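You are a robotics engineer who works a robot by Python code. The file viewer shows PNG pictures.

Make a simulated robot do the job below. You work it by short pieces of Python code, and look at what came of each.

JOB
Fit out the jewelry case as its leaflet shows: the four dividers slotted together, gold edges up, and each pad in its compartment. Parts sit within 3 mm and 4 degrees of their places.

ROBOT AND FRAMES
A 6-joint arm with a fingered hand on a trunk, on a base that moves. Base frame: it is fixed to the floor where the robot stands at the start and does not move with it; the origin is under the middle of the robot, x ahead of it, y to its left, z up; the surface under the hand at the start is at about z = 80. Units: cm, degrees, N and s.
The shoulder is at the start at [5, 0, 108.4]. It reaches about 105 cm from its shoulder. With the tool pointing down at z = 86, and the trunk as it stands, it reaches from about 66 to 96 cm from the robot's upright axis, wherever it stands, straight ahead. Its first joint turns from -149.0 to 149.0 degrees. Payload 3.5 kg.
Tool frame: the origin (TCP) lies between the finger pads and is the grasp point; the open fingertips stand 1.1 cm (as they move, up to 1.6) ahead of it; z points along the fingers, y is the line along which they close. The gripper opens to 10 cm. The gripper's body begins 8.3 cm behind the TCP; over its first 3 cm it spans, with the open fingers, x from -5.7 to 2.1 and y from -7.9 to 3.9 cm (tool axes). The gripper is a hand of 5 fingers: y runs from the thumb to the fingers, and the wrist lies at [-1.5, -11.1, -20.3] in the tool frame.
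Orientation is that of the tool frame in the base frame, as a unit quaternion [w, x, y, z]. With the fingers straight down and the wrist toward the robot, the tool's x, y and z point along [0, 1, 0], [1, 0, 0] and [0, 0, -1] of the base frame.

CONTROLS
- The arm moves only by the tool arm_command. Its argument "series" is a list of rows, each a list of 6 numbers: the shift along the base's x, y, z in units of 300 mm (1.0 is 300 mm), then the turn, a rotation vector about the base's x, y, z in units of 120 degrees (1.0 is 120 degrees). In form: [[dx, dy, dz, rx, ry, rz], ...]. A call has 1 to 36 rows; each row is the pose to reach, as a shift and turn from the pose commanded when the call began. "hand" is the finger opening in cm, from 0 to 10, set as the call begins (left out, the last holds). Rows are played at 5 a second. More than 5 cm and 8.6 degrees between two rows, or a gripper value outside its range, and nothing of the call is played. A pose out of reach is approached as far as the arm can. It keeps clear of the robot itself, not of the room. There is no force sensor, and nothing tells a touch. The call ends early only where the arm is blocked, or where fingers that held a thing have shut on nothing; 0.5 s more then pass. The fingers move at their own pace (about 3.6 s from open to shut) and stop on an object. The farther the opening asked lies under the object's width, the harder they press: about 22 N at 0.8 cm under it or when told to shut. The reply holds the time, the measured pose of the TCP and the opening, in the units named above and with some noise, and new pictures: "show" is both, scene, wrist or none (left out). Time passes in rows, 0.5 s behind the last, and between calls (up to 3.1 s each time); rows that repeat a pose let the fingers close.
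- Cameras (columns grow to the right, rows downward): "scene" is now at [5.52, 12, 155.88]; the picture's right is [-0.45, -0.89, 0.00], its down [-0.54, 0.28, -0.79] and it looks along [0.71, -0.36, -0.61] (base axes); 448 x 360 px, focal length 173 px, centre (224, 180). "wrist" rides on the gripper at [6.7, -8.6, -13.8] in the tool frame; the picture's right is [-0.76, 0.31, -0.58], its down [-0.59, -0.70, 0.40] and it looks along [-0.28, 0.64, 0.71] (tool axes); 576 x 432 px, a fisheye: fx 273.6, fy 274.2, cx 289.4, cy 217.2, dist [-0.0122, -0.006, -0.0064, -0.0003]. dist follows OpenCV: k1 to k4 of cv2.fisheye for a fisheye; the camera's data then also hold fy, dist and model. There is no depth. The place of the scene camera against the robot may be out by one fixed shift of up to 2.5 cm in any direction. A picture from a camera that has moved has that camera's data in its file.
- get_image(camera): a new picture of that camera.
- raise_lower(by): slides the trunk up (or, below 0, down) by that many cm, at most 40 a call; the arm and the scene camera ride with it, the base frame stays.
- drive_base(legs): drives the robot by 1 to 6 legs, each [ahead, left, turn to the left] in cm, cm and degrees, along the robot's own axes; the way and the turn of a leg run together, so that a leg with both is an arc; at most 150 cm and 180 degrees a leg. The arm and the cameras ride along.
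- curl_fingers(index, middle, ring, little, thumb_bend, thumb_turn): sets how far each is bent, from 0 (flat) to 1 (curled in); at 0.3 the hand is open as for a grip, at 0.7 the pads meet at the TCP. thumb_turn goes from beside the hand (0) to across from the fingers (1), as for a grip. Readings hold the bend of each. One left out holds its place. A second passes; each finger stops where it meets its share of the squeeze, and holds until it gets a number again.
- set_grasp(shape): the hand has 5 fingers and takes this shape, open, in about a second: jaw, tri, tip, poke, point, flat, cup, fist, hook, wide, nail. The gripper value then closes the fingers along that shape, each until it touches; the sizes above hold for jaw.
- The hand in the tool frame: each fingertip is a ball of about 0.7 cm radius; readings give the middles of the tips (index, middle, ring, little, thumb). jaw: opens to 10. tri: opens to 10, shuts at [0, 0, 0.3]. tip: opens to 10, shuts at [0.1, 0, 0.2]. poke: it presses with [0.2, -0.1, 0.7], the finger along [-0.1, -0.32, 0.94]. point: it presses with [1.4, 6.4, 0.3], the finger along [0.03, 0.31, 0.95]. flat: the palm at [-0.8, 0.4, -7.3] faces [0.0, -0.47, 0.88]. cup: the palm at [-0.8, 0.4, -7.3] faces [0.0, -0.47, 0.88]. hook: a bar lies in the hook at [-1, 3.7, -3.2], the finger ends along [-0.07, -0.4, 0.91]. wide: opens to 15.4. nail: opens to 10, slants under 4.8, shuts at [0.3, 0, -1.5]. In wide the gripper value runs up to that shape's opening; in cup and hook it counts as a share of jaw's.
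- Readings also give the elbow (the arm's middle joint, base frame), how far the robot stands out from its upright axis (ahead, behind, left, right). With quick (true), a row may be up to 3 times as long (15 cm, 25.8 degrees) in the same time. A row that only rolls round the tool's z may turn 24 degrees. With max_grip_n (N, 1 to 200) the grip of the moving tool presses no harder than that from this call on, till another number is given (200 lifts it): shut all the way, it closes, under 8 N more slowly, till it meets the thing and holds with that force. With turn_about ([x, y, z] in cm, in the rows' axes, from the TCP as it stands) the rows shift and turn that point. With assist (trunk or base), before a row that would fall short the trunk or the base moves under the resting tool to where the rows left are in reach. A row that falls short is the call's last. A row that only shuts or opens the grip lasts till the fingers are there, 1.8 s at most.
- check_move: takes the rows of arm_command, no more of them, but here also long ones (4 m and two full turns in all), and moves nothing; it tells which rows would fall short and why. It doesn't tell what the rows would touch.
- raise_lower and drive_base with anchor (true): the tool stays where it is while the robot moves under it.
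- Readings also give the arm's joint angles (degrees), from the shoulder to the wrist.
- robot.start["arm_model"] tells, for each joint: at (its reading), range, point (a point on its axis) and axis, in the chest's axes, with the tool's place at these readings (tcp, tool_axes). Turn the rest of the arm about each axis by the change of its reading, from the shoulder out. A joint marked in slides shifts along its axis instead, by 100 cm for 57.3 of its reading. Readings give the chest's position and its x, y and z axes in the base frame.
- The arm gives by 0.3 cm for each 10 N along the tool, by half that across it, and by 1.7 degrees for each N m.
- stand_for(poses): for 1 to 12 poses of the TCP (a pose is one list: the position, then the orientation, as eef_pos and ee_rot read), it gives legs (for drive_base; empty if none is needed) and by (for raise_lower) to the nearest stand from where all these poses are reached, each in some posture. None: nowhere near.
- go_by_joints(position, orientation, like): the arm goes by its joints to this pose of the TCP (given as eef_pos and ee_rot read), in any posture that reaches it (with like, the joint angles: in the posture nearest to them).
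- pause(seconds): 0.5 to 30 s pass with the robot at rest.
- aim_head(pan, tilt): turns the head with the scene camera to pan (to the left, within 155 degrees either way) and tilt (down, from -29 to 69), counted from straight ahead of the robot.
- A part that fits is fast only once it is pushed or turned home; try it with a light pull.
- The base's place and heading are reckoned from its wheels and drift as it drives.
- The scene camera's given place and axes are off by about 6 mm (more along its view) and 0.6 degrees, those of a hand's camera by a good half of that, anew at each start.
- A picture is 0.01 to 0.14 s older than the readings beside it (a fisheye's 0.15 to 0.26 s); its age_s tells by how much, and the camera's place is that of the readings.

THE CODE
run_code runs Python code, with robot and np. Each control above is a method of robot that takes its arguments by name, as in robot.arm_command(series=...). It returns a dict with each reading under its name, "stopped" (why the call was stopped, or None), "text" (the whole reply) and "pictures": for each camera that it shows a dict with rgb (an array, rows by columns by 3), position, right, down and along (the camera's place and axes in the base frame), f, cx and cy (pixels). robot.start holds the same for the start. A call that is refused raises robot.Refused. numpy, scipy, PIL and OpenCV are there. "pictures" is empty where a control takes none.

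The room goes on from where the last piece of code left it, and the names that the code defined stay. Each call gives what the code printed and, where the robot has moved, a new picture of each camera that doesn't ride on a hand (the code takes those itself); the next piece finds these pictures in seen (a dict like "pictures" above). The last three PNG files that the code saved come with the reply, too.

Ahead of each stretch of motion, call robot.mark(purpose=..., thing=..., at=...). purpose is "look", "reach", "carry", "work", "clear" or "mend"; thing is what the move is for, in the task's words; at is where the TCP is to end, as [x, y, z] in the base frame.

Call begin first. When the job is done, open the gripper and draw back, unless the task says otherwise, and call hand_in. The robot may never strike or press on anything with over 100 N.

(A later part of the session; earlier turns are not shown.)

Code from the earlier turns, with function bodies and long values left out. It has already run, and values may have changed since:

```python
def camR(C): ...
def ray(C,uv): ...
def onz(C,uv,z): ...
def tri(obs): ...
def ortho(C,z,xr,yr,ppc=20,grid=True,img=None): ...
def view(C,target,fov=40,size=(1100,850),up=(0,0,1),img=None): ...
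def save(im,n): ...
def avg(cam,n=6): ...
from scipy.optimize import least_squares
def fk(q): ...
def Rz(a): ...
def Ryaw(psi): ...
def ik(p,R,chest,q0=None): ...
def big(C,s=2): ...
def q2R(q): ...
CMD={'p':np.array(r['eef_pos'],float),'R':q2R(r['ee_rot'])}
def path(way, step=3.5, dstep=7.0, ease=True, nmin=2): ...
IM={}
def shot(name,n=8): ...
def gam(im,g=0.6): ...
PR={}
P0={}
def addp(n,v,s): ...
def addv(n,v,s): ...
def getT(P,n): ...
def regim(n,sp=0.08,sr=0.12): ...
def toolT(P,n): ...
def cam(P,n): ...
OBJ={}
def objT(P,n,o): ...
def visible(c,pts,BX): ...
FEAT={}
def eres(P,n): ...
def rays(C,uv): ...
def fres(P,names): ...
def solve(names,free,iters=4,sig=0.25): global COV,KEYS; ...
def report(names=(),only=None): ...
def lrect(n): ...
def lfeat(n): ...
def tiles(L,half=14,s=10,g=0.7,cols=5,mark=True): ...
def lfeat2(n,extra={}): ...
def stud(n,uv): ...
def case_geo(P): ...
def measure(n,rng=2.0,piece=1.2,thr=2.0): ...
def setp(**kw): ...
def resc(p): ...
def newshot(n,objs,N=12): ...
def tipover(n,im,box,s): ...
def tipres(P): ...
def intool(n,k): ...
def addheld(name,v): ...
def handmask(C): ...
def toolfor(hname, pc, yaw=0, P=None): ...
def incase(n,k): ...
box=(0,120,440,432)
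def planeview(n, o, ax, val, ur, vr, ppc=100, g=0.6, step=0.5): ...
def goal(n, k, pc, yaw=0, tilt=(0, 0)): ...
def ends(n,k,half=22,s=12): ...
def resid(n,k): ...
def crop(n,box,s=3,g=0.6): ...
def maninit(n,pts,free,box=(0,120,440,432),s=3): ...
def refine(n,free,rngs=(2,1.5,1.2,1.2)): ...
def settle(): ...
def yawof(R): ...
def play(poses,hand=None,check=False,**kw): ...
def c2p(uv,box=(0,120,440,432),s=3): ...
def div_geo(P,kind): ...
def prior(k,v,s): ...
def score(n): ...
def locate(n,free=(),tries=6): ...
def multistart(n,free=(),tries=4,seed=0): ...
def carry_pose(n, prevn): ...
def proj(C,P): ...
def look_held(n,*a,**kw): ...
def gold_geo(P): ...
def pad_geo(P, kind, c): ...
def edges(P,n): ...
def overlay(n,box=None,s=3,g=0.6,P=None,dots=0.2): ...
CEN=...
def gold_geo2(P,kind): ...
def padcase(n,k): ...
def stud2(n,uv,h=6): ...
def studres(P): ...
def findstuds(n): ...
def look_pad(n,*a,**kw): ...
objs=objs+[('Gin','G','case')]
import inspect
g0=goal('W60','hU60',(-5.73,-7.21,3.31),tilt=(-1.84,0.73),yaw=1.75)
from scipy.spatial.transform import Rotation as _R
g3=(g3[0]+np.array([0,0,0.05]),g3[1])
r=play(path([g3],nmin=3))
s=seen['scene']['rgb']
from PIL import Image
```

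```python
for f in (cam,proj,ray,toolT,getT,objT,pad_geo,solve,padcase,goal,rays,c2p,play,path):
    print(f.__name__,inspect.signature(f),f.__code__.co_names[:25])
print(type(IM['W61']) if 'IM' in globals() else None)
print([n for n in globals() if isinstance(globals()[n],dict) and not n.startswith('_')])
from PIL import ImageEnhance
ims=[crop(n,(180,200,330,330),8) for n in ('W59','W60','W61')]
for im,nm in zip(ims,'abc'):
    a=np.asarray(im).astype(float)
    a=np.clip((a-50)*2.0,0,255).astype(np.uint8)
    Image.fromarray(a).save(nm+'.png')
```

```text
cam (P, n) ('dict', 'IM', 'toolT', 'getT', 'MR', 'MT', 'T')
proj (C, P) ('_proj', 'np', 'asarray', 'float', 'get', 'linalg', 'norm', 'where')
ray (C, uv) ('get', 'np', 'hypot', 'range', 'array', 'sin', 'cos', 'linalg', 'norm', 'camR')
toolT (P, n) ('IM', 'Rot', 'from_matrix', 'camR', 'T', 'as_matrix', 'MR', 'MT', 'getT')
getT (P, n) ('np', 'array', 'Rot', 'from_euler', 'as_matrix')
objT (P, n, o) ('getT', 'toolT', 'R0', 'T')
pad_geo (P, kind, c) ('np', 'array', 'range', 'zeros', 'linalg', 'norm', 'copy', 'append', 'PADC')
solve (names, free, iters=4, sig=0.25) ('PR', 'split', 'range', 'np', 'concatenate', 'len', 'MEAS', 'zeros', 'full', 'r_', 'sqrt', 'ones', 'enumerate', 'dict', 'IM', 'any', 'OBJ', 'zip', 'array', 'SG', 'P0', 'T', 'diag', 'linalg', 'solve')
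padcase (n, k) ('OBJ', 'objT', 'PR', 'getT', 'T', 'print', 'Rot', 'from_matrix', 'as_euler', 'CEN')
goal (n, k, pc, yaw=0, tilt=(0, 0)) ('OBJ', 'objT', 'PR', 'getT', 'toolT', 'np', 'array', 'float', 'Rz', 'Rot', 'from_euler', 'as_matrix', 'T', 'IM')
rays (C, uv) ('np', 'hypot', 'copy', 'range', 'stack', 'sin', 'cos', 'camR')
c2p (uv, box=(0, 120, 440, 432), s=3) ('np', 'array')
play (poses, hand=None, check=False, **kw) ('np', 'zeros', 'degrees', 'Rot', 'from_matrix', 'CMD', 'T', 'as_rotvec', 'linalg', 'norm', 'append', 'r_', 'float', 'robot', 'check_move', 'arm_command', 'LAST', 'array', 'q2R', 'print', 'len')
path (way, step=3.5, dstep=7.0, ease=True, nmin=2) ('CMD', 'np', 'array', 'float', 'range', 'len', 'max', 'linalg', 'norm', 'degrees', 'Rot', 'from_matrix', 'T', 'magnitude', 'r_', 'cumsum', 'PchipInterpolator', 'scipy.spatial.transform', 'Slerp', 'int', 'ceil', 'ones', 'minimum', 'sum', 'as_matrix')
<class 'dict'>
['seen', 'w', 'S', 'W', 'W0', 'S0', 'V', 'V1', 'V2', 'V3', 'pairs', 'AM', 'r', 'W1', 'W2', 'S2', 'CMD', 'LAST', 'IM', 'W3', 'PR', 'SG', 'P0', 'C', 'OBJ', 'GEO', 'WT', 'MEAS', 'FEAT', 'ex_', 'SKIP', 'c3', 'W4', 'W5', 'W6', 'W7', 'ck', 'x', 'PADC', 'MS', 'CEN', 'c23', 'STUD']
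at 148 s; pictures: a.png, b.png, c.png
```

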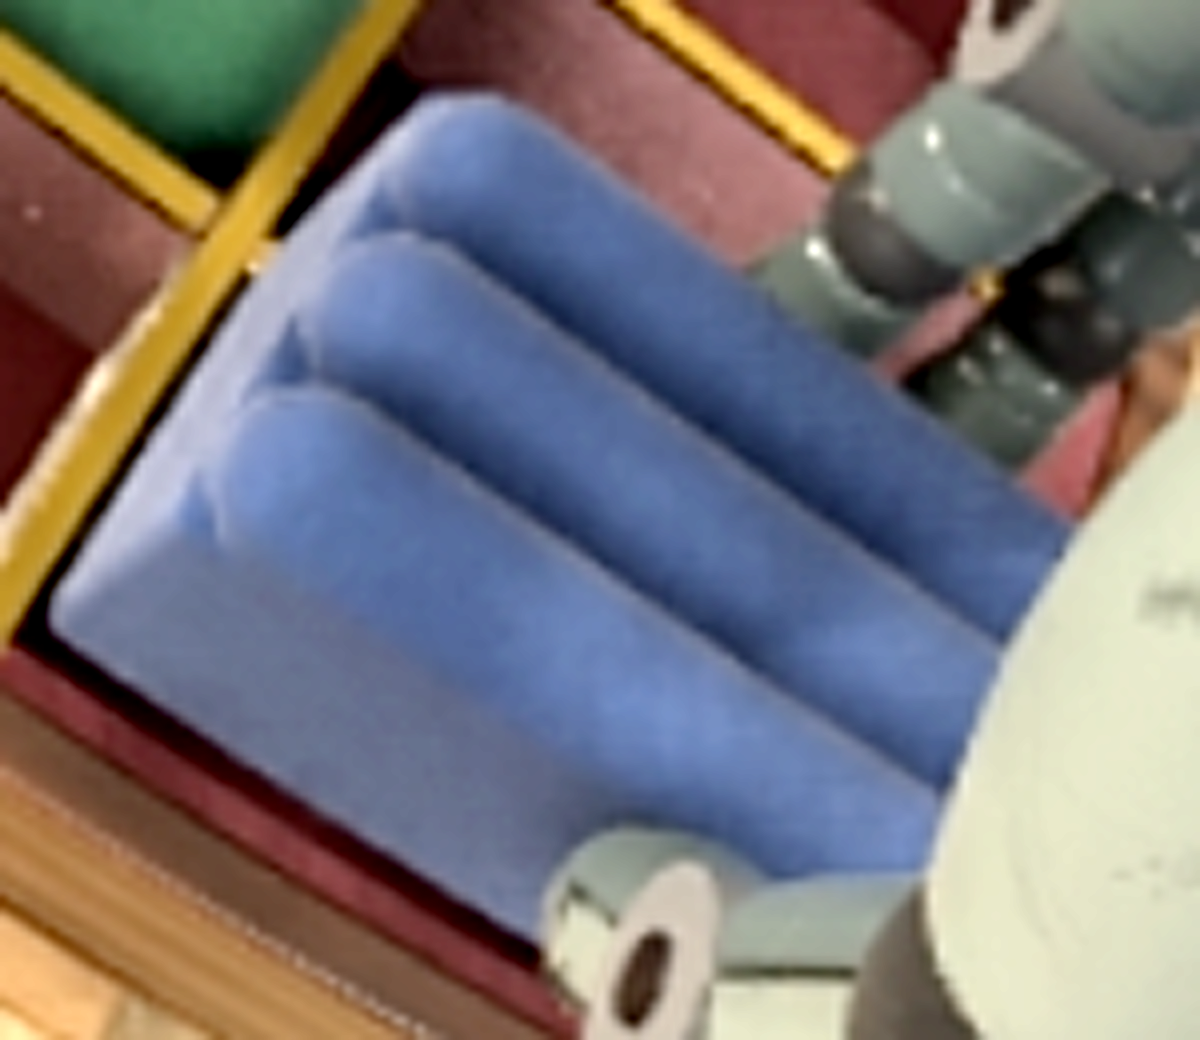

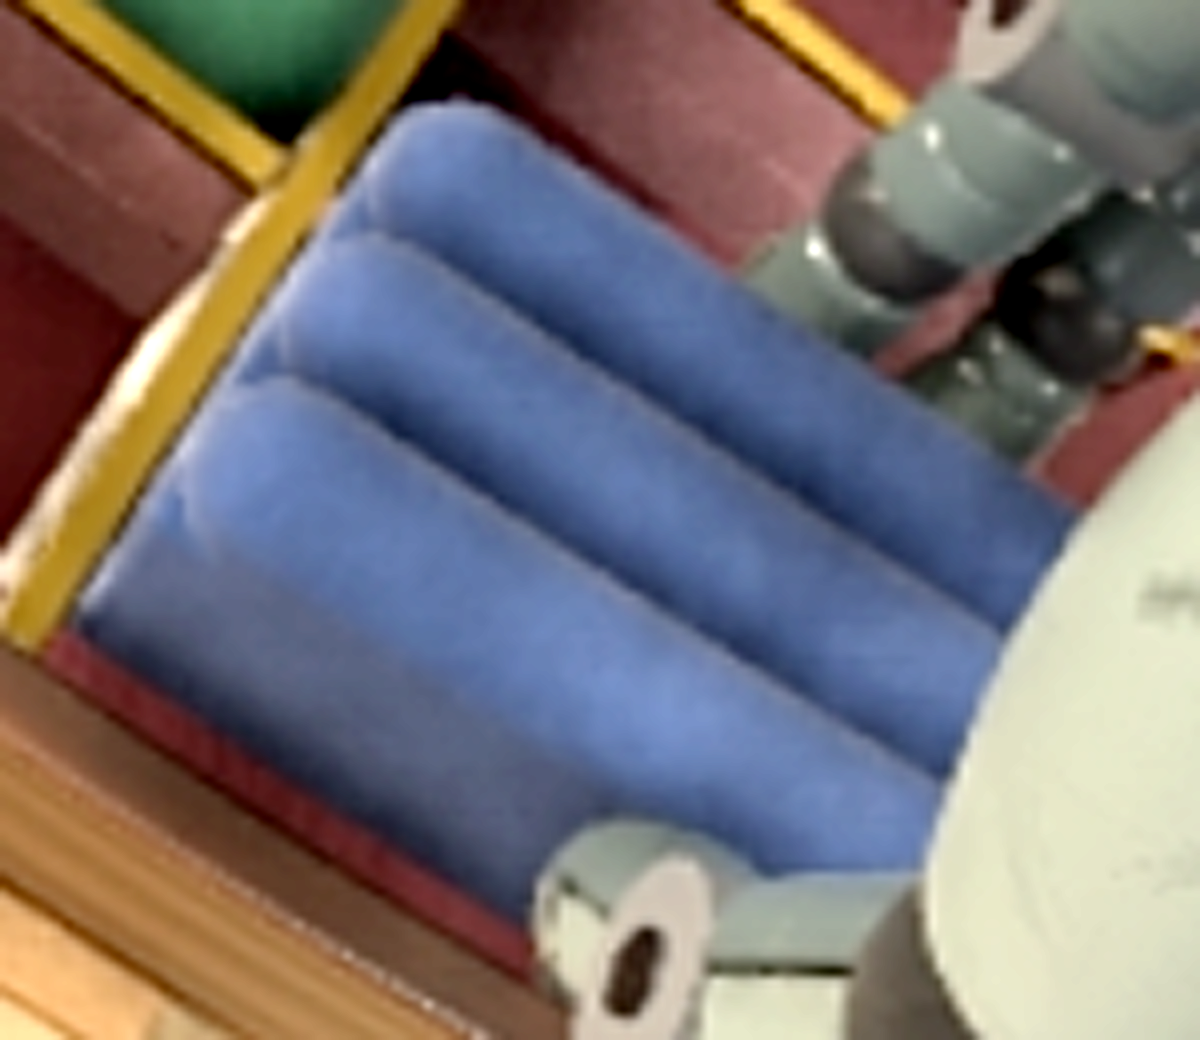

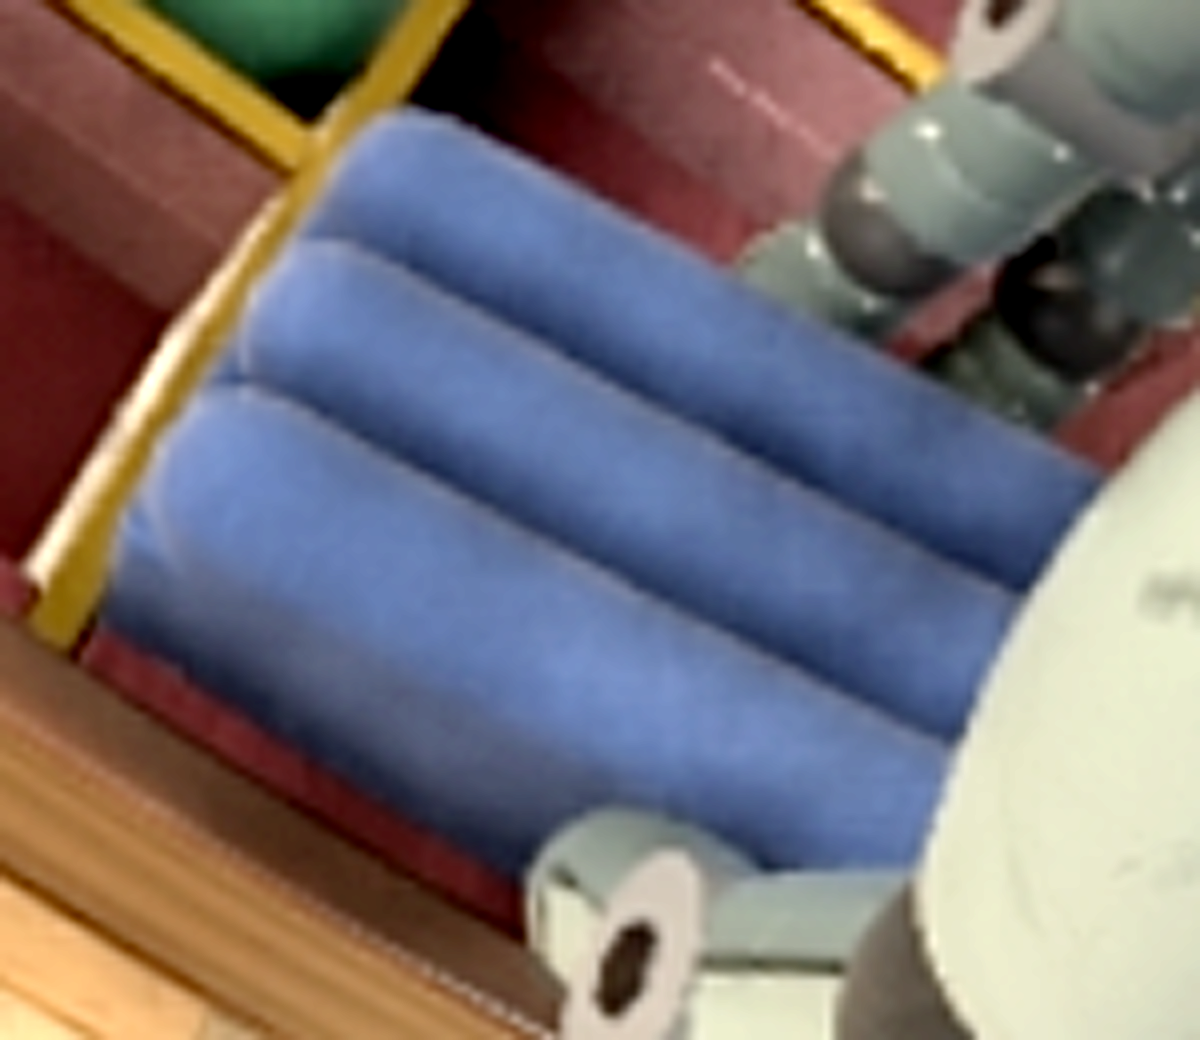

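```python
BX=(180,200,330,330)
def px(u): return np.array([BX[0]+(u[0]+0.5)/8-0.5,BX[1]+(u[1]+0.5)/8-0.5])
print(px((100,100)),c2p((100,100),BX,8))
print(type(getT(PR,'hU59')),getT(PR,'hU59'))
print(OBJ['W59'])
print(objT(PR,'W59',OBJ['W59'][-1]) if isinstance(OBJ['W59'],list) else None)
print(toolT(PR,'W59'))
print(cam(PR,'W59').keys())
```

```text
[192.06 212.06] [192.06 212.06]
<class 'tuple'> (array([-0.4 ,  0.14,  0.58]), array([[ 1.  ,  0.01,  0.01],
       [-0.01,  1.  , -0.  ],
       [-0.01,  0.  ,  1.  ]]))
[('case', 'case', 'w'), ('gA', 'gA', 'case'), ('gB', 'gB', 'case'), ('gC', 'gC', 'case'), ('gD', 'gD', 'case'), ('Kin', 'K', 'case'), ('Gin', 'G', 'case'), ('hU59', 'U', 'tool')]
(array([65.25,  0.1 , 90.75]), array([[ 0.99,  0.16,  0.01],
       [-0.16,  0.99, -0.01],
       [-0.01,  0.  ,  1.  ]]))
(array([65.62, -0.1 , 90.17]), array([[ 0.15,  0.99,  0.  ],
       [ 0.99, -0.15,  0.  ],
       [ 0.  ,  0.  , -1.  ]]))
dict_keys(['position', 'right', 'down', 'along', 'f', 'cx', 'cy', 'fy', 'dist', 'model', 'age_s', 'rgb', 'tp', 'tR', 'cp', 'cR', 'tips', 'q', 'name'])
at 148 s; pictures: none, as the robot has not moved
```

```python
LN={'W59':[[(520,108),(750,272),(1065,520)],[(450,255),(700,430),(995,645)],[(365,405),(650,600),(935,795)]],
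    'W60':[[(500,118),(740,275),(1070,508)],[(425,255),(700,432),(1000,632)],[(335,398),(650,595),(938,782)]],
    'W61':[[(450,122),(735,268),(1098,470)],[(380,255),(700,425),(1015,595)],[(290,402),(650,590),(945,745)]]}
PT={'W59':[(180,530),(275,378),(362,228)],'W60':[(155,527),(247,378),(332,235)],'W61':[(122,535),(215,383),(295,238)]}
# cap outlines (roll index, pixel)
CP={'W59':[(0,(470,92)),(1,(400,233)),(2,(310,388)),(2,(218,480)),(1,(303,325))],
    'W60':[(0,(445,100)),(1,(370,235)),(2,(280,385)),(2,(187,480)),(1,(283,325))],
    'W61':[(0,(410,108)),(1,(335,243)),(2,(245,388)),(2,(155,480)),(1,(243,330))]}
pc_,Rc_=getT(PR,'case')
def camcase(n,u):
    C_=cam(PR,n); d=np.array(ray(C_,px(u))); 
    return Rc_.T@(np.array(C_['position'])-pc_),Rc_.T@d/np.linalg.norm(d)
def toolcase(n):
    p,R=toolT(PR,n); return Rc_.T@(p-pc_),Rc_.T@R
p59,R59=objT(PR,'W59',OBJ['W59'][-1]); p59=Rc_.T@(p59-pc_); R59=Rc_.T@R59
t59,T59=toolcase('W59'); hp=T59.T@(p59-t59); hR=T59.T@R59
def padpose(n,v):
    t,T=toolcase(n); p=t+T@hp; R=T@hR
    return p+R@v[:3],R@_R.from_rotvec(np.radians(v[3:])).as_matrix()
NS=['W59','W60','W61']
def rs(x):
    rr,zc,sp,x0,ye=x[:5]; pts=x[5:14].reshape(3,3); out=[]
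    for i,n in enumerate(NS):
        v=x[14+6*i:20+6*i]; p,R=padpose(n,v)
        for j,L in enumerate(LN[n]):
            for u in L:
                o,d=camcase(n,u); o=R.T@(o-p); d=R.T@d
                c=np.array([x0+sp*(1-j),0,zc]); nn=np.cross(d,[0,1,0]); nn/=np.linalg.norm(nn)
                out.append((abs((o-c)@nn)-rr)/0.03)
        for j,u in CP[n]:
            o,d=camcase(n,u); o=R.T@(o-p); d=R.T@d
            c=np.array([x0+sp*(1-j),ye,zc]); out.append((np.linalg.norm(np.cross(c-o,d))-rr)/0.05)
        for j,u in enumerate(PT[n]):
            o,d=camcase(n,u); o=R.T@(o-p); d=R.T@d
            out+=list(np.cross(pts[j]-o,d)/0.04)
        out+=list(v/(np.array([.02,.02,.02,.5,.5,.5]) if i==0 else np.array([.08,1,1,20,1.5,1.0])))
    out+=[(rr-.72)/.1,(zc+.72)/.3,(sp-1.43)/.1,x0/.1,(ye-3.75)/.3]
    out+=[(pts[0,0]+2.1)/.1,(pts[0,1]-4.42)/.1,(pts[1,1]-4.42)/.15,(pts[2,1]-4.42)/.15,(pts[1,2]-pts[0,2])/.1,(pts[2,2]-pts[0,2])/.1]
    return np.array(out)
x0=np.r_[.72,-.72,1.43,0,3.75,-2.1,4.4,-.8,-.7,4.4,-.8,.7,4.4,-.8,np.zeros(18)]
sol=least_squares(rs,x0); print(sol.cost,np.round(sol.x[:14],2))
cov=np.linalg.inv(sol.jac.T@sol.jac); sd=np.sqrt(np.diag(cov))
for i,n in enumerate(NS):
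    v=sol.x[14+6*i:20+6*i]; p,R=padpose(n,v)
    print(n,np.round(v,2),'+-',np.round(sd[14+6*i:20+6*i],2),'top',np.round(p,2),np.round(_R.from_matrix(R).as_euler('xyz',degrees=True),1),'tool',np.round(toolcase(n)[0],2))
    for sx in (-1,1):
        print('   foot R',np.round(p+R@[sx*2.14,-4.49,-4.2],2),' foot L',np.round(p+R@[sx*2.14,4.49,-4.2],2))
```

```text
15.406667958948912 [ 0.68 -0.43  1.46  0.05  3.77 -2.18  4.37 -0.61 -0.77  4.35 -0.61  0.66  4.39 -0.58]
W59 [-0.   -0.    0.    0.1  -0.15  0.19] +- [0.02 0.02 0.02 0.42 0.48 0.31] top [-5.85 -7.41  4.74] [0.5 0.7 0.1] tool [-5.44 -7.54  4.16]
   foot R [ -8.03 -11.86   0.53]  foot L [-8.04 -2.88  0.6 ]
   foot R [ -3.75 -11.86   0.48]  foot L [-3.76 -2.88  0.55]
W60 [-0.    0.17  0.07 -4.29  0.91  0.08] +- [0.07 0.04 0.12 1.09 1.06 0.66] top [-5.74 -7.04  3.37] [-4.2  1.3  0.6] tool [-5.33 -7.35  2.73]
   foot R [ -7.92 -11.85  -0.44]  foot L [-8.03 -2.9  -1.09]
   foot R [ -3.64 -11.81  -0.53]  foot L [-3.75 -2.85 -1.19]
W61 [  0.04   0.51   0.23 -13.67   0.29   0.3 ] +- [0.07 0.05 0.13 1.17 1.1  0.68] top [-5.8  -6.67  2.81] [-12.3   0.4  -0.5] tool [-5.44 -7.3   1.99]
   foot R [ -8.02 -11.94  -0.32]  foot L [-7.95 -3.16 -2.23]
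   foot R [ -3.74 -11.98  -0.35]  foot L [-3.67 -3.2  -2.27]
at 148 s; pictures: none, as the robot has not moved
```

```python
OFF=np.array([65.62,-0.10,90.17])-np.array([65.71,-0.25,90.08])
def held_from(n,p,R):
    t,T=toolcase(n); return T.T@(p-t),T.T@R
def pad_at(th,zR,yL,x=CEN['U'][0],b=0.4,c=0.0):
    R=_R.from_euler('xyz',[th,b,c],degrees=True).as_matrix()
    z=zR-(R@[0,-4.49,-4.2])[2]
    fl=R@[0,4.49,-4.2]; up=R[:,2]; s=(-0.59-(z+fl[2]))/up[2]
    y=yL-(fl[1]+max(s,0)*up[1])
    return np.array([x,y,z]),R
def cmd_for(H,p,R):
    T=R@H[1].T; t=p-T@H[0]
    return pc_+Rc_@t-OFF,Rc_@T
H61=held_from('W61',*padpose('W61',sol.x[26:32]))
m1=cmd_for(H61,*pad_at(-7.5,-0.12,-2.72))
print(CMD['p'],m1[0],np.degrees(_R.from_matrix(m1[1]@CMD['R'].T).as_rotvec()))
robot.mark(purpose='mend',thing='blue pad',at=[float(v) for v in m1[0]])
r=play(path([m1],nmin=3)); settle()
k=look_pad('W62','W61','hU61','U',objs)
def show(n,f='a.png'):
    a=np.asarray(crop(n,BX,8)).astype(float); Image.fromarray(np.clip((a-50)*2.0,0,255).astype(np.uint8)).save(f)
show('W62')
```

```text
[65.8  -0.41 87.22] [65.82 -0.   88.51] [ 4.85 -0.98  0.51]
t 149.6 rows 3 stopped None pos [65.73, 0.01, 88.45] err [-0.09  0.01 -0.06] [ 0.31 -0.25  0.12] gap 3.65 q [-31.3, 75.5, 0.0, 1.8, -27.7, -45.0, 56.6] chest z 121.19
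t 150.1 err [-0.09  0.02 -0.06] [ 0.31 -0.25  0.12] 3.65
leaflet points 61
scores [58, 46, 58]
hU62 [-0.56  0.21  0.56 -1.89  2.01  0.85] +- [0.05 0.02 0.04 0.4  0.7  0.37]
W62 [-0.41  0.09  1.16  0.08  0.35  0.1 ] +- [0.01 0.01 0.03 0.06 0.07 0.04]

{'W62': (184, 0.18)}
tool vs cmd [-0.48  0.15  1.15] [0.28 0.19 0.15] tips [ 0.97  2.22  0.38 -0.93  2.28  0.38  0.16 -2.96  0.23]
hU62 top [-6.33 -7.2   4.22] [4.45 1.33 1.43] bottom [-6.43 -6.88  0.03] off [-0.69  0.53]
at 150 s; pictures: scene, a.png
```

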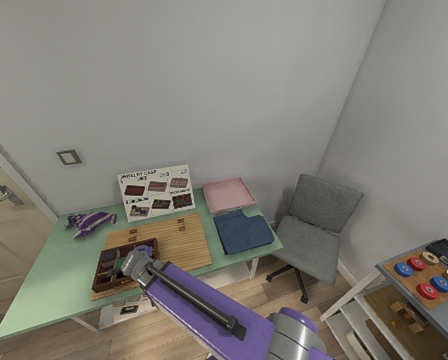

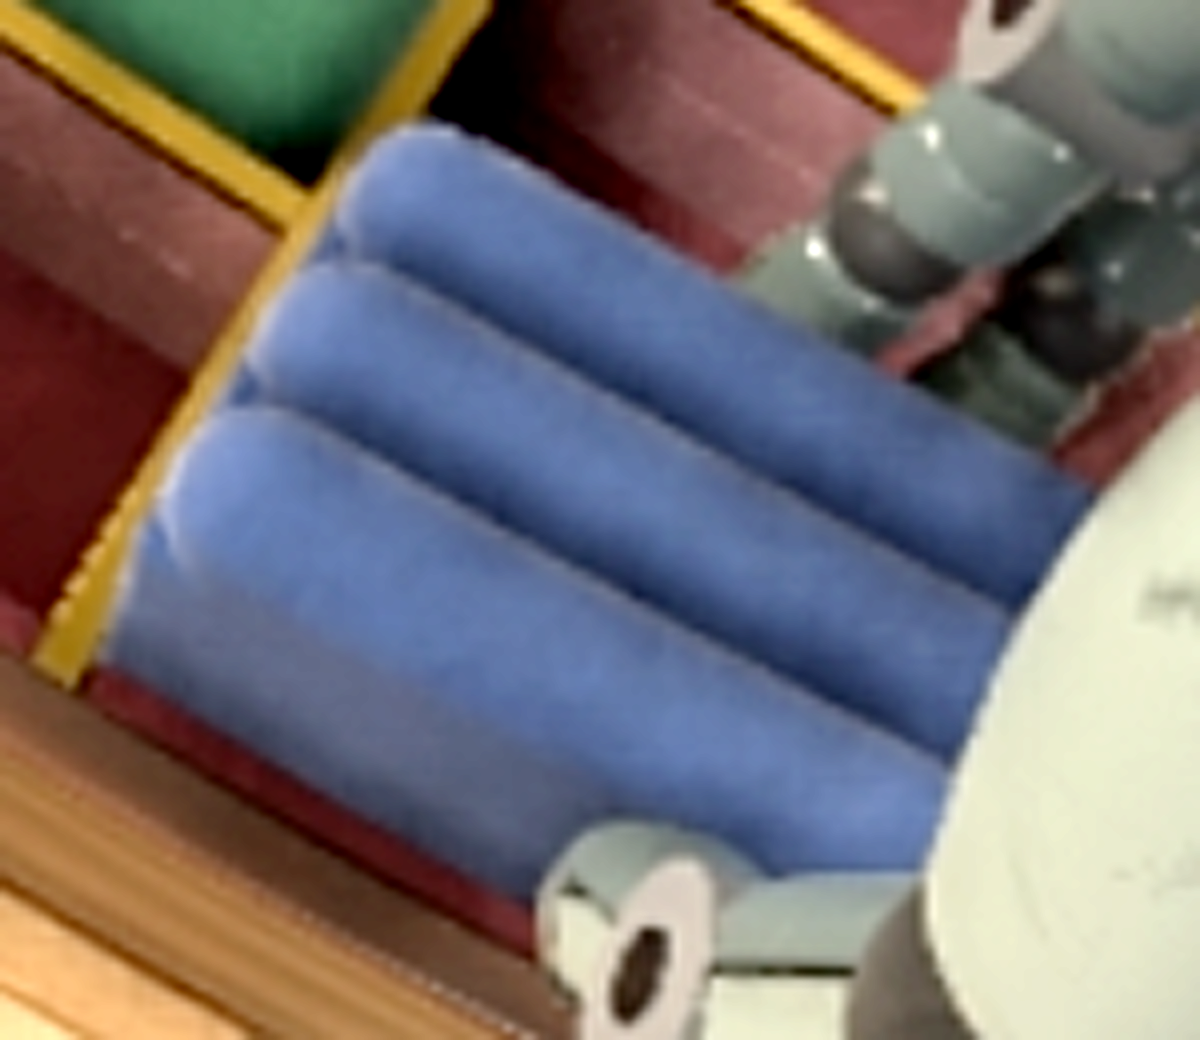

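```python
def casefit(n,prev):
    OBJ[n]=list(objs)
    for a in 'xyzabc': PR[n+'.'+a]=PR[prev+'.'+a]
    FEAT[n][:]=np.nan
    multistart(n,[],1)
    print('tool vs cmd',np.round(toolT(PR,n)[0]-CMD['p'],2))
casefit('W62','W59')
save(overlay('W62',box,3),'a.png')
LN['W62']=[[(470,140),(735,282),(1090,490)],[(395,278),(700,442),(1005,612)],[(305,425),(650,606),(942,765)]]
PT['W62']=[(140,555),(232,408),(315,262)]
CP['W62']=[(0,(425,125)),(1,(350,263)),(2,(258,410)),(2,(165,500)),(1,(255,350))]
SH=sol.x[:14].copy()
def fitpad(n):
    def rs1(v):
        rr,zc,sp,x0,ye=SH[:5]; pts=SH[5:14].reshape(3,3); out=[]
        p,R=padpose(n,v)
        for j,L in enumerate(LN[n]):
            for u in L:
                o,d=camcase(n,u); o=R.T@(o-p); d=R.T@d
                c=np.array([x0+sp*(1-j),0,zc]); nn=np.cross(d,[0,1,0]); nn/=np.linalg.norm(nn)
                out.append((abs((o-c)@nn)-rr)/0.03)
        for j,u in CP[n]:
            o,d=camcase(n,u); o=R.T@(o-p); d=R.T@d
            c=np.array([x0+sp*(1-j),ye,zc]); out.append((np.linalg.norm(np.cross(c-o,d))-rr)/0.05)
        for j,u in enumerate(PT[n]):
            o,d=camcase(n,u); o=R.T@(o-p); d=R.T@d
            out+=list(np.cross(pts[j]-o,d)/0.04)
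        return np.r_[out,v/np.array([.05,1,1,20,1.0,.7])]
    s=least_squares(rs1,np.array([0,0.2,0,-10,0,0.])); p,R=padpose(n,s.x)
    print(n,round(s.cost,1),np.round(s.x,2),'top',np.round(p,2),np.round(_R.from_matrix(R).as_euler('xyz',degrees=True),1),'tool',np.round(toolcase(n)[0],2))
    for sx in (-1,1):
        fl=p+R@[sx*2.14,4.49,-4.2]
        print('   foot R',np.round(p+R@[sx*2.14,-4.49,-4.2],2),' foot L',np.round(fl,2),'left face at divider top',round(fl[1]+(-0.59-fl[2])/R[2,2]*R[1,2],2))
    return p,R
P62=fitpad('W62')
print(getT(PR,'case')[0],pc_)
```

```text
scores [97, 97]
tool vs cmd [-0.26  0.16  0.19]
W62 5.3 [ -0.01   0.28   0.1  -12.39  -0.27   0.25] top [-5.96 -6.94  3.4 ] [-6.2 -0.  -0.2] tool [-5.55 -7.29  2.68]
   foot R [ -8.12 -11.85  -0.29]  foot L [-8.08 -2.92 -1.26] left face at divider top -2.85
   foot R [ -3.84 -11.87  -0.29]  foot L [-3.8  -2.94 -1.26] left face at divider top -2.87
[72.21  6.45 86.  ] [72.21  6.45 86.  ]
at 150 s; pictures: a.png
```

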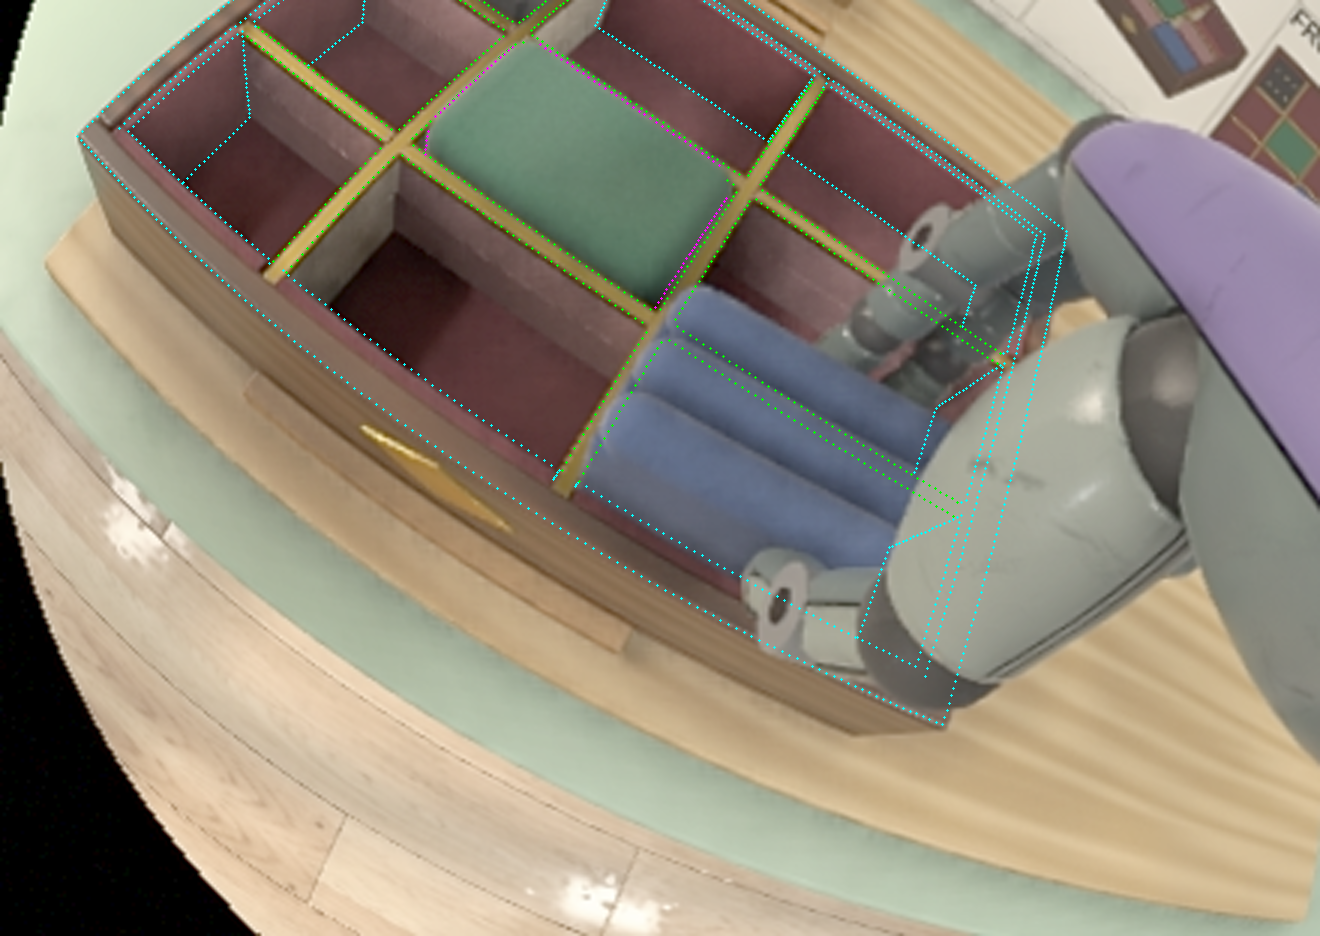

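```python
def setheld(n,key,P):
    # held-pose parameters that give the case-frame pose P
    o=(key,'U','tool')
    if key+'.x' not in PR: addv(key,[PR['hU59.'+a] for a in 'xyzabc'],[1e-3]*6)
    pw,Rw=pc_+Rc_@P[0],Rc_@P[1]
    def f(v):
        Q=dict(PR); Q.update({key+'.'+a:v[i] for i,a in enumerate('xyzabc')})
        p,R=objT(Q,n,o); return np.r_[p-pw,np.degrees(_R.from_matrix(R@Rw.T).as_rotvec())]
    s=least_squares(f,np.array([PR['hU59.'+a] for a in 'xyzabc']))
    for i,a in enumerate('xyzabc'): PR[key+'.'+a]=s.x[i]; P0[key+'.'+a]=s.x[i]
    OBJ[n]=list(objs)+[o]
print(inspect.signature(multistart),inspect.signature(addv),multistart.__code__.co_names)
for n,P in (('W60',padpose('W60',sol.x[20:26])),('W61',padpose('W61',sol.x[26:32])),('W62',P62)):
    setheld(n,'hU'+n[1:],P)
    multistart(n,['hU'+n[1:]],1)
    print(n,np.round([PR[n+'.'+a] for a in 'xyzabc'],2))
    P=fitpad(n)
P62=P
print(np.round([PR['W59.'+a] for a in 'xyzabc'],2))
save(overlay('W62',(170,160,400,370),5),'a.png')
```

```text
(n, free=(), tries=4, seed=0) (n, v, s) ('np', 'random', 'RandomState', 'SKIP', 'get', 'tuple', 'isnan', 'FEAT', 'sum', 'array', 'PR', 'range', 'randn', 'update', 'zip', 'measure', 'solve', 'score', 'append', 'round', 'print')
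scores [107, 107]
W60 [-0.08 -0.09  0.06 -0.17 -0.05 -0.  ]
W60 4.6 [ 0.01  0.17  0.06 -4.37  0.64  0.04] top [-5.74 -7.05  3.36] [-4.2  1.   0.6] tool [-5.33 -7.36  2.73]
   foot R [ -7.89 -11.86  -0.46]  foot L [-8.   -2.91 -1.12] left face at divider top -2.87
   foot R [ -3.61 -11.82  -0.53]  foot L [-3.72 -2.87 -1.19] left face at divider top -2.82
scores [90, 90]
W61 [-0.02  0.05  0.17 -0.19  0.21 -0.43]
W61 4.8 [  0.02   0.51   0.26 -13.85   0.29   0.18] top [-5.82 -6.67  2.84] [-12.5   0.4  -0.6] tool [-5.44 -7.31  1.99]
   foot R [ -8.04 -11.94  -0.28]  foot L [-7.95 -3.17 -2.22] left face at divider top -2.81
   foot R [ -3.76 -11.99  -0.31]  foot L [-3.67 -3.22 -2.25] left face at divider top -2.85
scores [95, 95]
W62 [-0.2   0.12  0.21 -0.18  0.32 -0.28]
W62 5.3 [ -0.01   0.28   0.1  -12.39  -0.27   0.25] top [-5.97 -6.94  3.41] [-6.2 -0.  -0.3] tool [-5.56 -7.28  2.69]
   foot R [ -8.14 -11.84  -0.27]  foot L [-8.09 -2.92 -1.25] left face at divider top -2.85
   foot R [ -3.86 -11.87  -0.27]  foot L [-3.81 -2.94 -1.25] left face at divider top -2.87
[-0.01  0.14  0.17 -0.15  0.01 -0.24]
at 150 s; pictures: a.png
```

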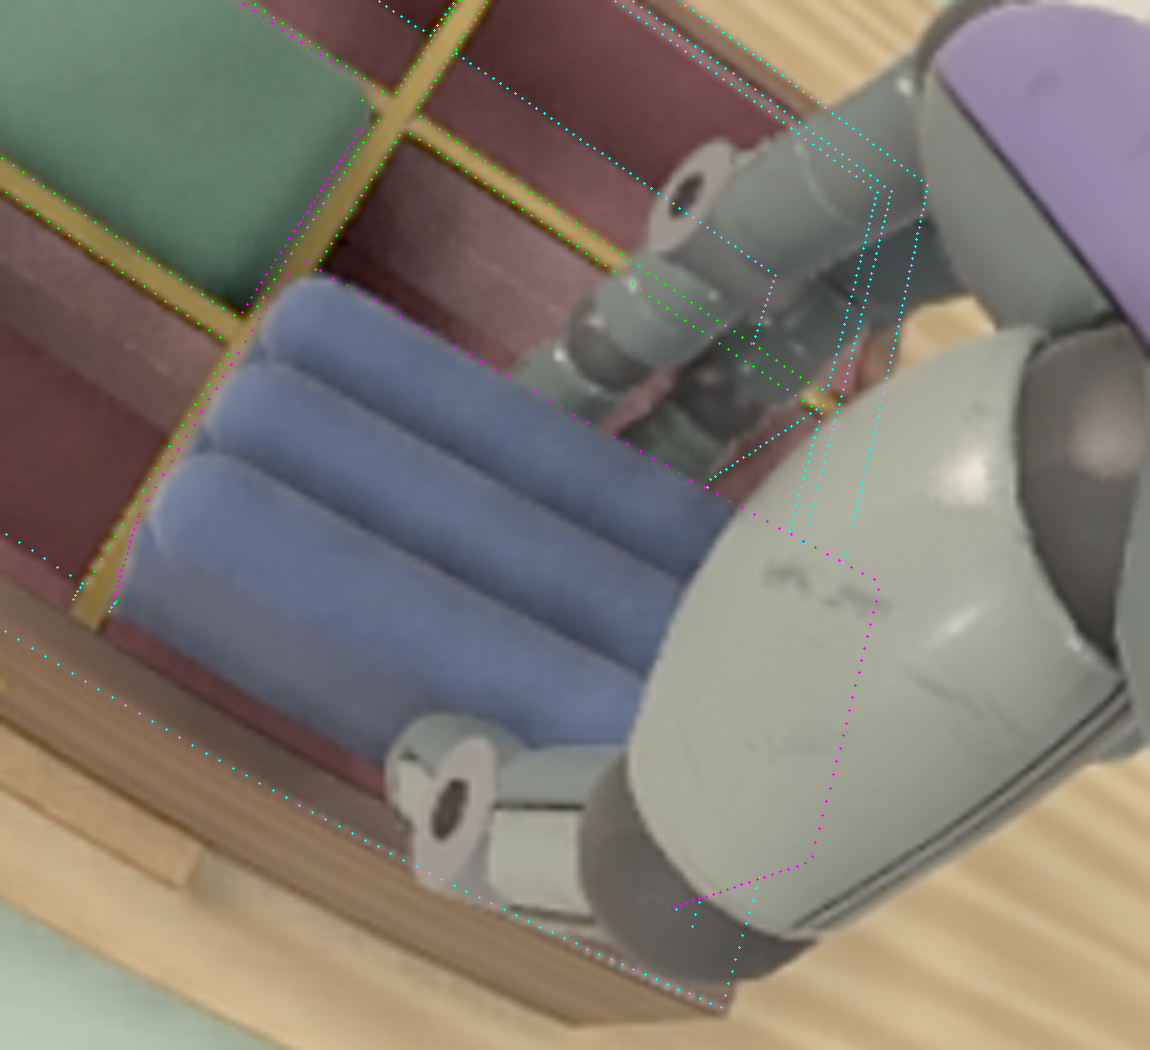

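```python
def cmd_rel(n,Pnow,Pnew):
    dR=Rc_@Pnew[1]@Pnow[1].T@Rc_.T
    t=toolT(PR,n)[0]; a=pc_+Rc_@Pnow[0]; b=pc_+Rc_@Pnew[0]
    return CMD['p']+(b+dR@(t-a)-t), dR@CMD['R']
w1=cmd_rel('W62',P62,pad_at(-5.7,-0.32,-2.72,x=-5.90,b=0.1,c=-0.2))
w2=cmd_rel('W62',P62,pad_at(-4.3,-0.7,-2.72,x=-5.89,b=0.1,c=-0.2))
w3=cmd_rel('W62',P62,pad_at(-2.8,-1.15,-2.75,x=-5.88,b=0.1,c=-0.2))
for w_ in (w1,w2,w3): print(w_[0]-CMD['p'],np.degrees(_R.from_matrix(w_[1]@CMD['R'].T).as_rotvec()))
robot.mark(purpose='carry',thing='blue pad',at=[float(w3[0][0]),float(w3[0][1]),87.3])
r=play([w1,w2,w3]); settle()
newshot('W63',list(objs))
def casefit2(n,prev):
    key='hU'+n[1:]; pk='hU'+prev[1:]
    addv(key,[PR[pk+'.'+a] for a in 'xyzabc'],[1e-3]*6)
    OBJ[n]=list(objs)+[(key,'U','tool')]
    for a in 'xyzabc': PR[n+'.'+a]=PR[prev+'.'+a]
    FEAT[n][:]=np.nan
    multistart(n,[key],1)
    print('tool vs cmd',np.round(toolT(PR,n)[0]-CMD['p'],2),np.round([PR[n+'.'+a] for a in 'xyzabc'],2))
casefit2('W63','W62')
print(r['fingertips'])
show('W63')
```

```text
[ 0.09  0.1  -0.  ] [0.53 0.02 0.08]
[ 0.08  0.01 -0.27] [ 1.92 -0.22  0.08]
[ 0.07 -0.11 -0.61] [ 3.39 -0.47  0.08]
t 151.0 rows 3 stopped None pos [65.81, -0.27, 88.03] err [-0.09 -0.15  0.13] [ 0.31 -0.05 -0.02] gap 3.65 q [-30.0, 74.5, 0.0, 1.6, -25.0, -41.5, 56.0] chest z 121.2
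t 151.5 err [-0.09 -0.16  0.13] [ 0.31 -0.05 -0.02] 3.65
leaflet points 61
scores [103, 103]
tool vs cmd [-0.15  0.    0.17] [-0.03 -0.01  0.04  0.08  0.1  -0.12]
[[0.97, 2.22, 0.38], [-0.93, 2.28, 0.38], [-2.24, -1.94, -5.48], [-3.19, -1.7, -6.25], [0.16, -2.96, 0.23]]
at 152 s; pictures: scene, a.png
```

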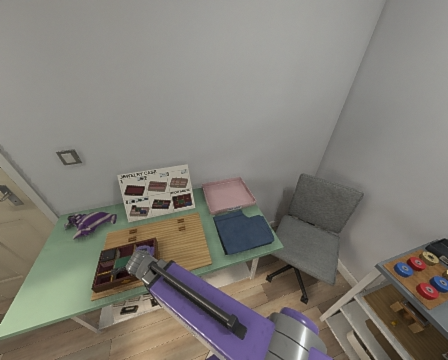

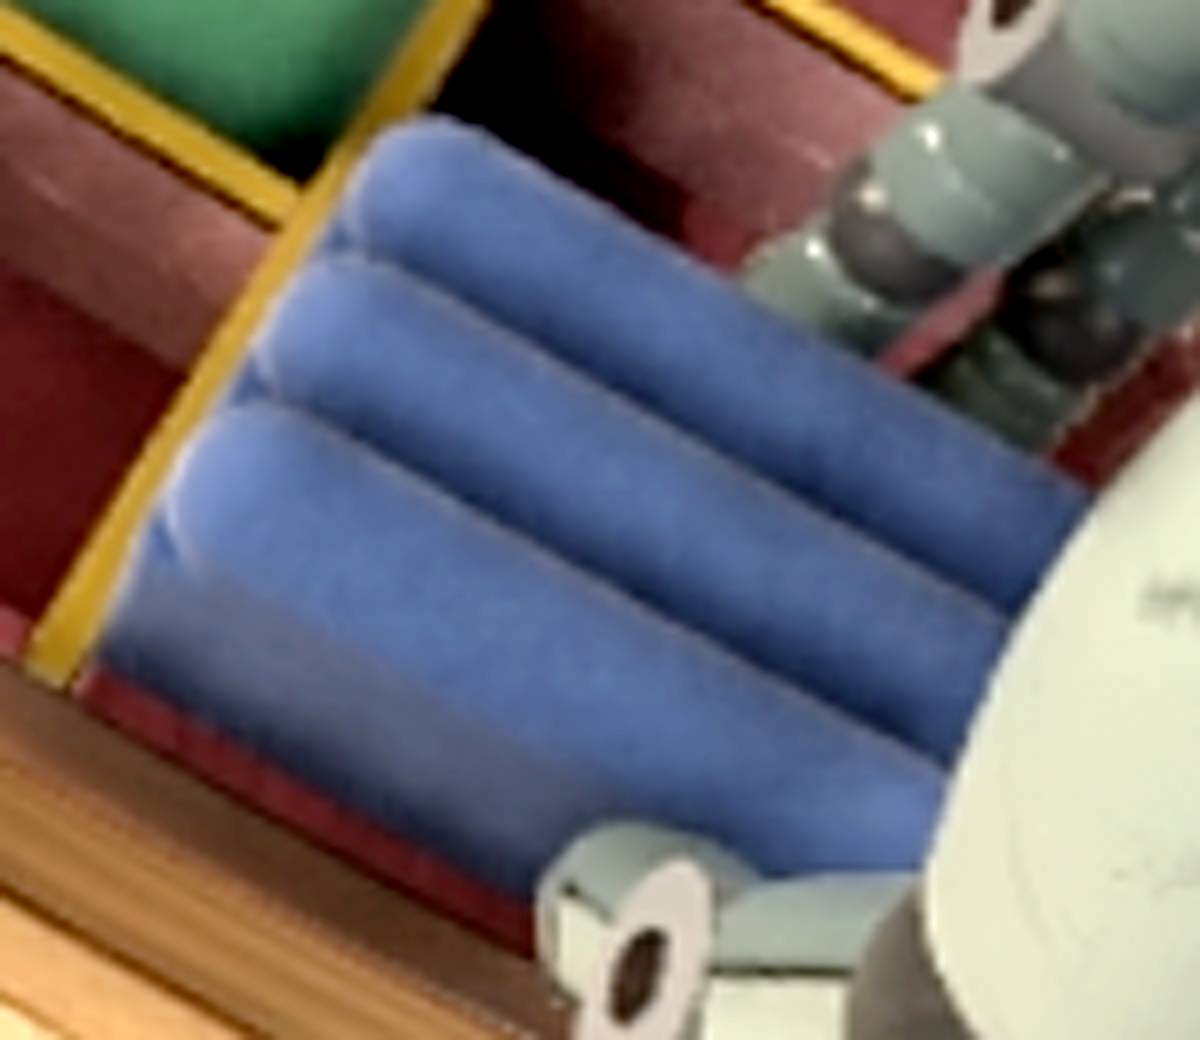

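```python
LN['W63']=[[(475,135),(735,280),(1088,493)],[(400,273),(700,441),(1003,614)],[(310,421),(650,606),(942,768)]]
PT['W63']=[(146,550),(238,402),(322,256)]
CP['W63']=[(0,(432,118)),(1,(356,258)),(2,(265,404)),(2,(171,495)),(1,(261,345))]
P63=fitpad('W63')
Rn=_R.from_euler('xyz',[-0.8,0.1,-0.1],degrees=True).as_matrix()
w4=cmd_rel('W63',P63,(np.array([P63[0][0]+0.04,P63[0][1]-0.09,P63[0][2]-0.72]),Rn))
w4=(w4[0]+np.array([0,-0.17,0.12]),w4[1])
print(w4[0],w4[0]-CMD['p'],np.degrees(_R.from_matrix(w4[1]@CMD['R'].T).as_rotvec()))
```

```text
W63 4.9 [ -0.     0.24   0.1  -10.88  -0.33   0.2 ] top [-5.73 -7.27  2.79] [-1.1 -0.1 -0. ] tool [-5.32 -7.52  2.06]
   foot R [ -7.86 -11.83  -1.33]  foot L [-7.86 -2.85 -1.49] left face at divider top -2.84
   foot R [ -3.58 -11.83  -1.32]  foot L [-3.58 -2.86 -1.49] left face at divider top -2.84
[65.92 -0.38 87.3 ] [ 0.02 -0.26 -0.6 ] [ 0.28  0.11 -0.07]
at 152 s; pictures: none, as the robot has not moved
```

```python
w4=(np.array([65.85,-0.31,87.33]),w4[1])
r=play([(CMD['p']+(w4[0]-CMD['p'])*np.array([0.8,0.8,0.5]),w4[1]),w4])
print(r['fingertips'])
newshot('W64',list(objs)); casefit2('W64','W63'); show('W64')
```

```text
t 152.3 rows 2 stopped None pos [65.77, -0.3, 87.48] err [-0.08  0.01  0.15] [-0.05 -0.25  0.21] gap 3.65 q [-29.9, 73.8, 0.0, 1.6, -25.2, -40.7, 56.3] chest z 121.2
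[[0.97, 2.22, 0.38], [-0.93, 2.28, 0.38], [-2.24, -1.94, -5.48], [-3.19, -1.7, -6.25], [0.21, -2.91, 0.38]]
leaflet points 61
scores [101, 101]
tool vs cmd [-0.16  0.1   0.14] [-0.07 -0.03  0.09  0.09  0.07  0.01]
at 152 s; pictures: scene, a.png
```

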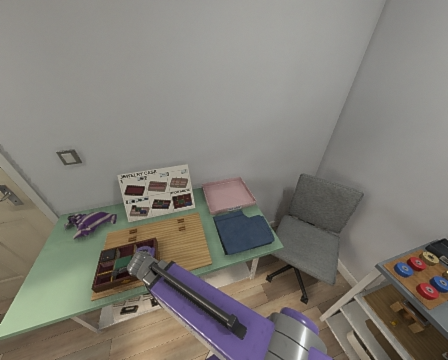

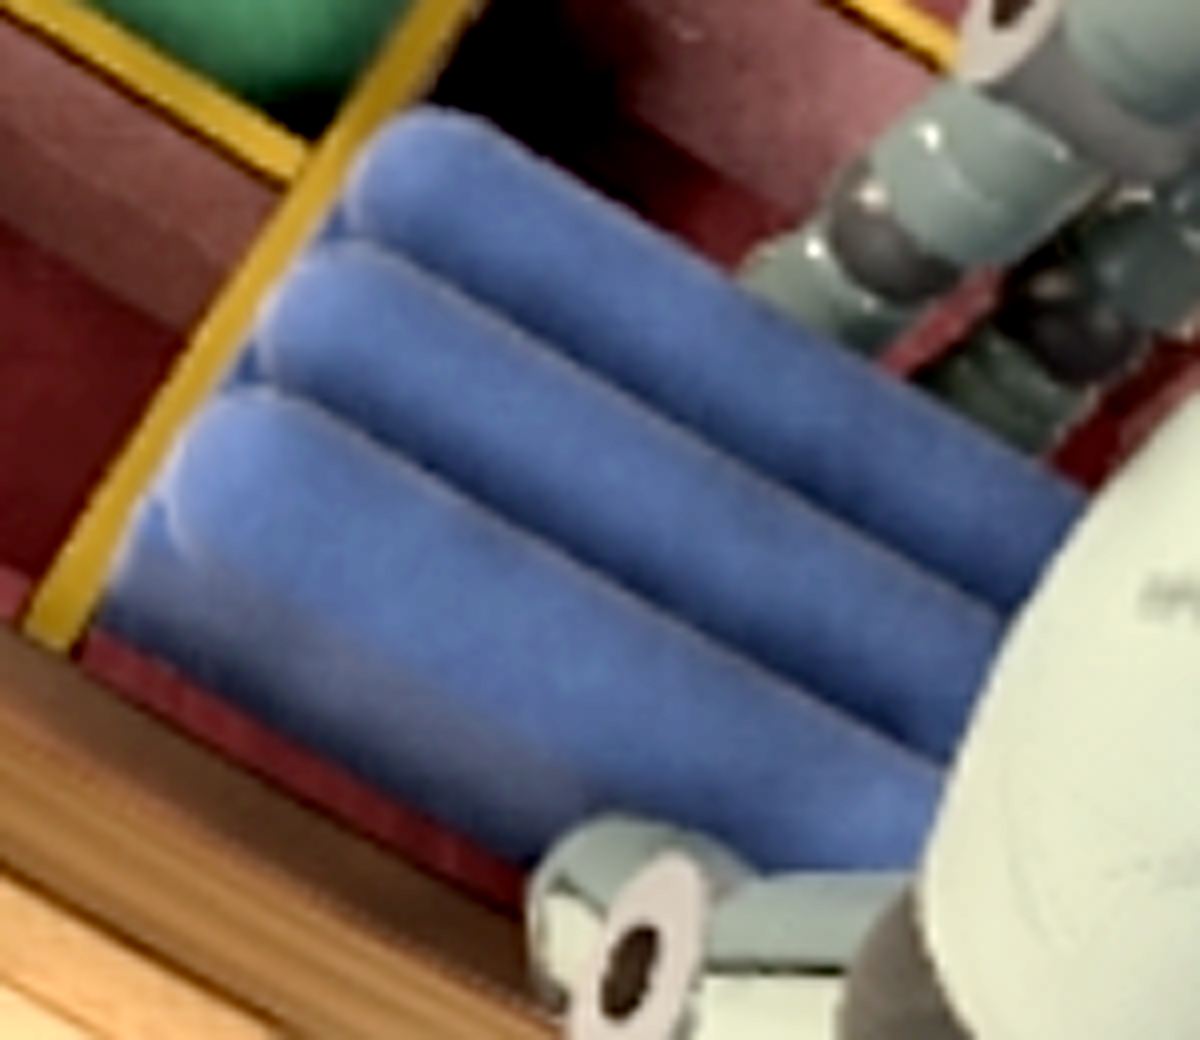

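```python
robot.mark(purpose='clear',thing='blue pad',at=[float(v) for v in CMD['p']])
r=play([(CMD['p'],CMD['R'])],hand=5.8)
print(r['fingertips'])
addv('Uin',[*CEN['U'],PR['U_h']-PR['dep'],0,0,0],[.1,.1,.3,1,1,1])
objs2=list(objs)+[('Uin','U','case')]
newshot('W65',objs2); FEAT['W65'][:]=np.nan; carry_pose('W65','W64'); multistart('W65',['Uin'],1)
save(overlay('W65',box,3),'a.png')
save(crop('W65',(170,160,400,370),5),'b.png')
print([round(PR['Uin.'+a],2) for a in 'xyzabc'])
```

```text
t 154.0 rows 1 stopped None pos [65.77, -0.3, 87.46] err [-0.08  0.01  0.13] [-0.05 -0.24  0.05] gap 5.72 q [-29.9, 73.8, 0.0, 1.6, -25.3, -40.7, 56.4] chest z 121.2
[[0.94, 3.65, 0.48], [-0.9, 3.66, 0.36], [-2.29, -1.7, -4.2], [-3.38, -1.46, -5.13], [-0.05, -3.65, 0.19]]
leaflet points 61
scores [102, 102]
[-5.74, -7.41, 0.32, 0.0, 0.0, 0.0]
at 154 s; pictures: scene, a.png, b.png
```

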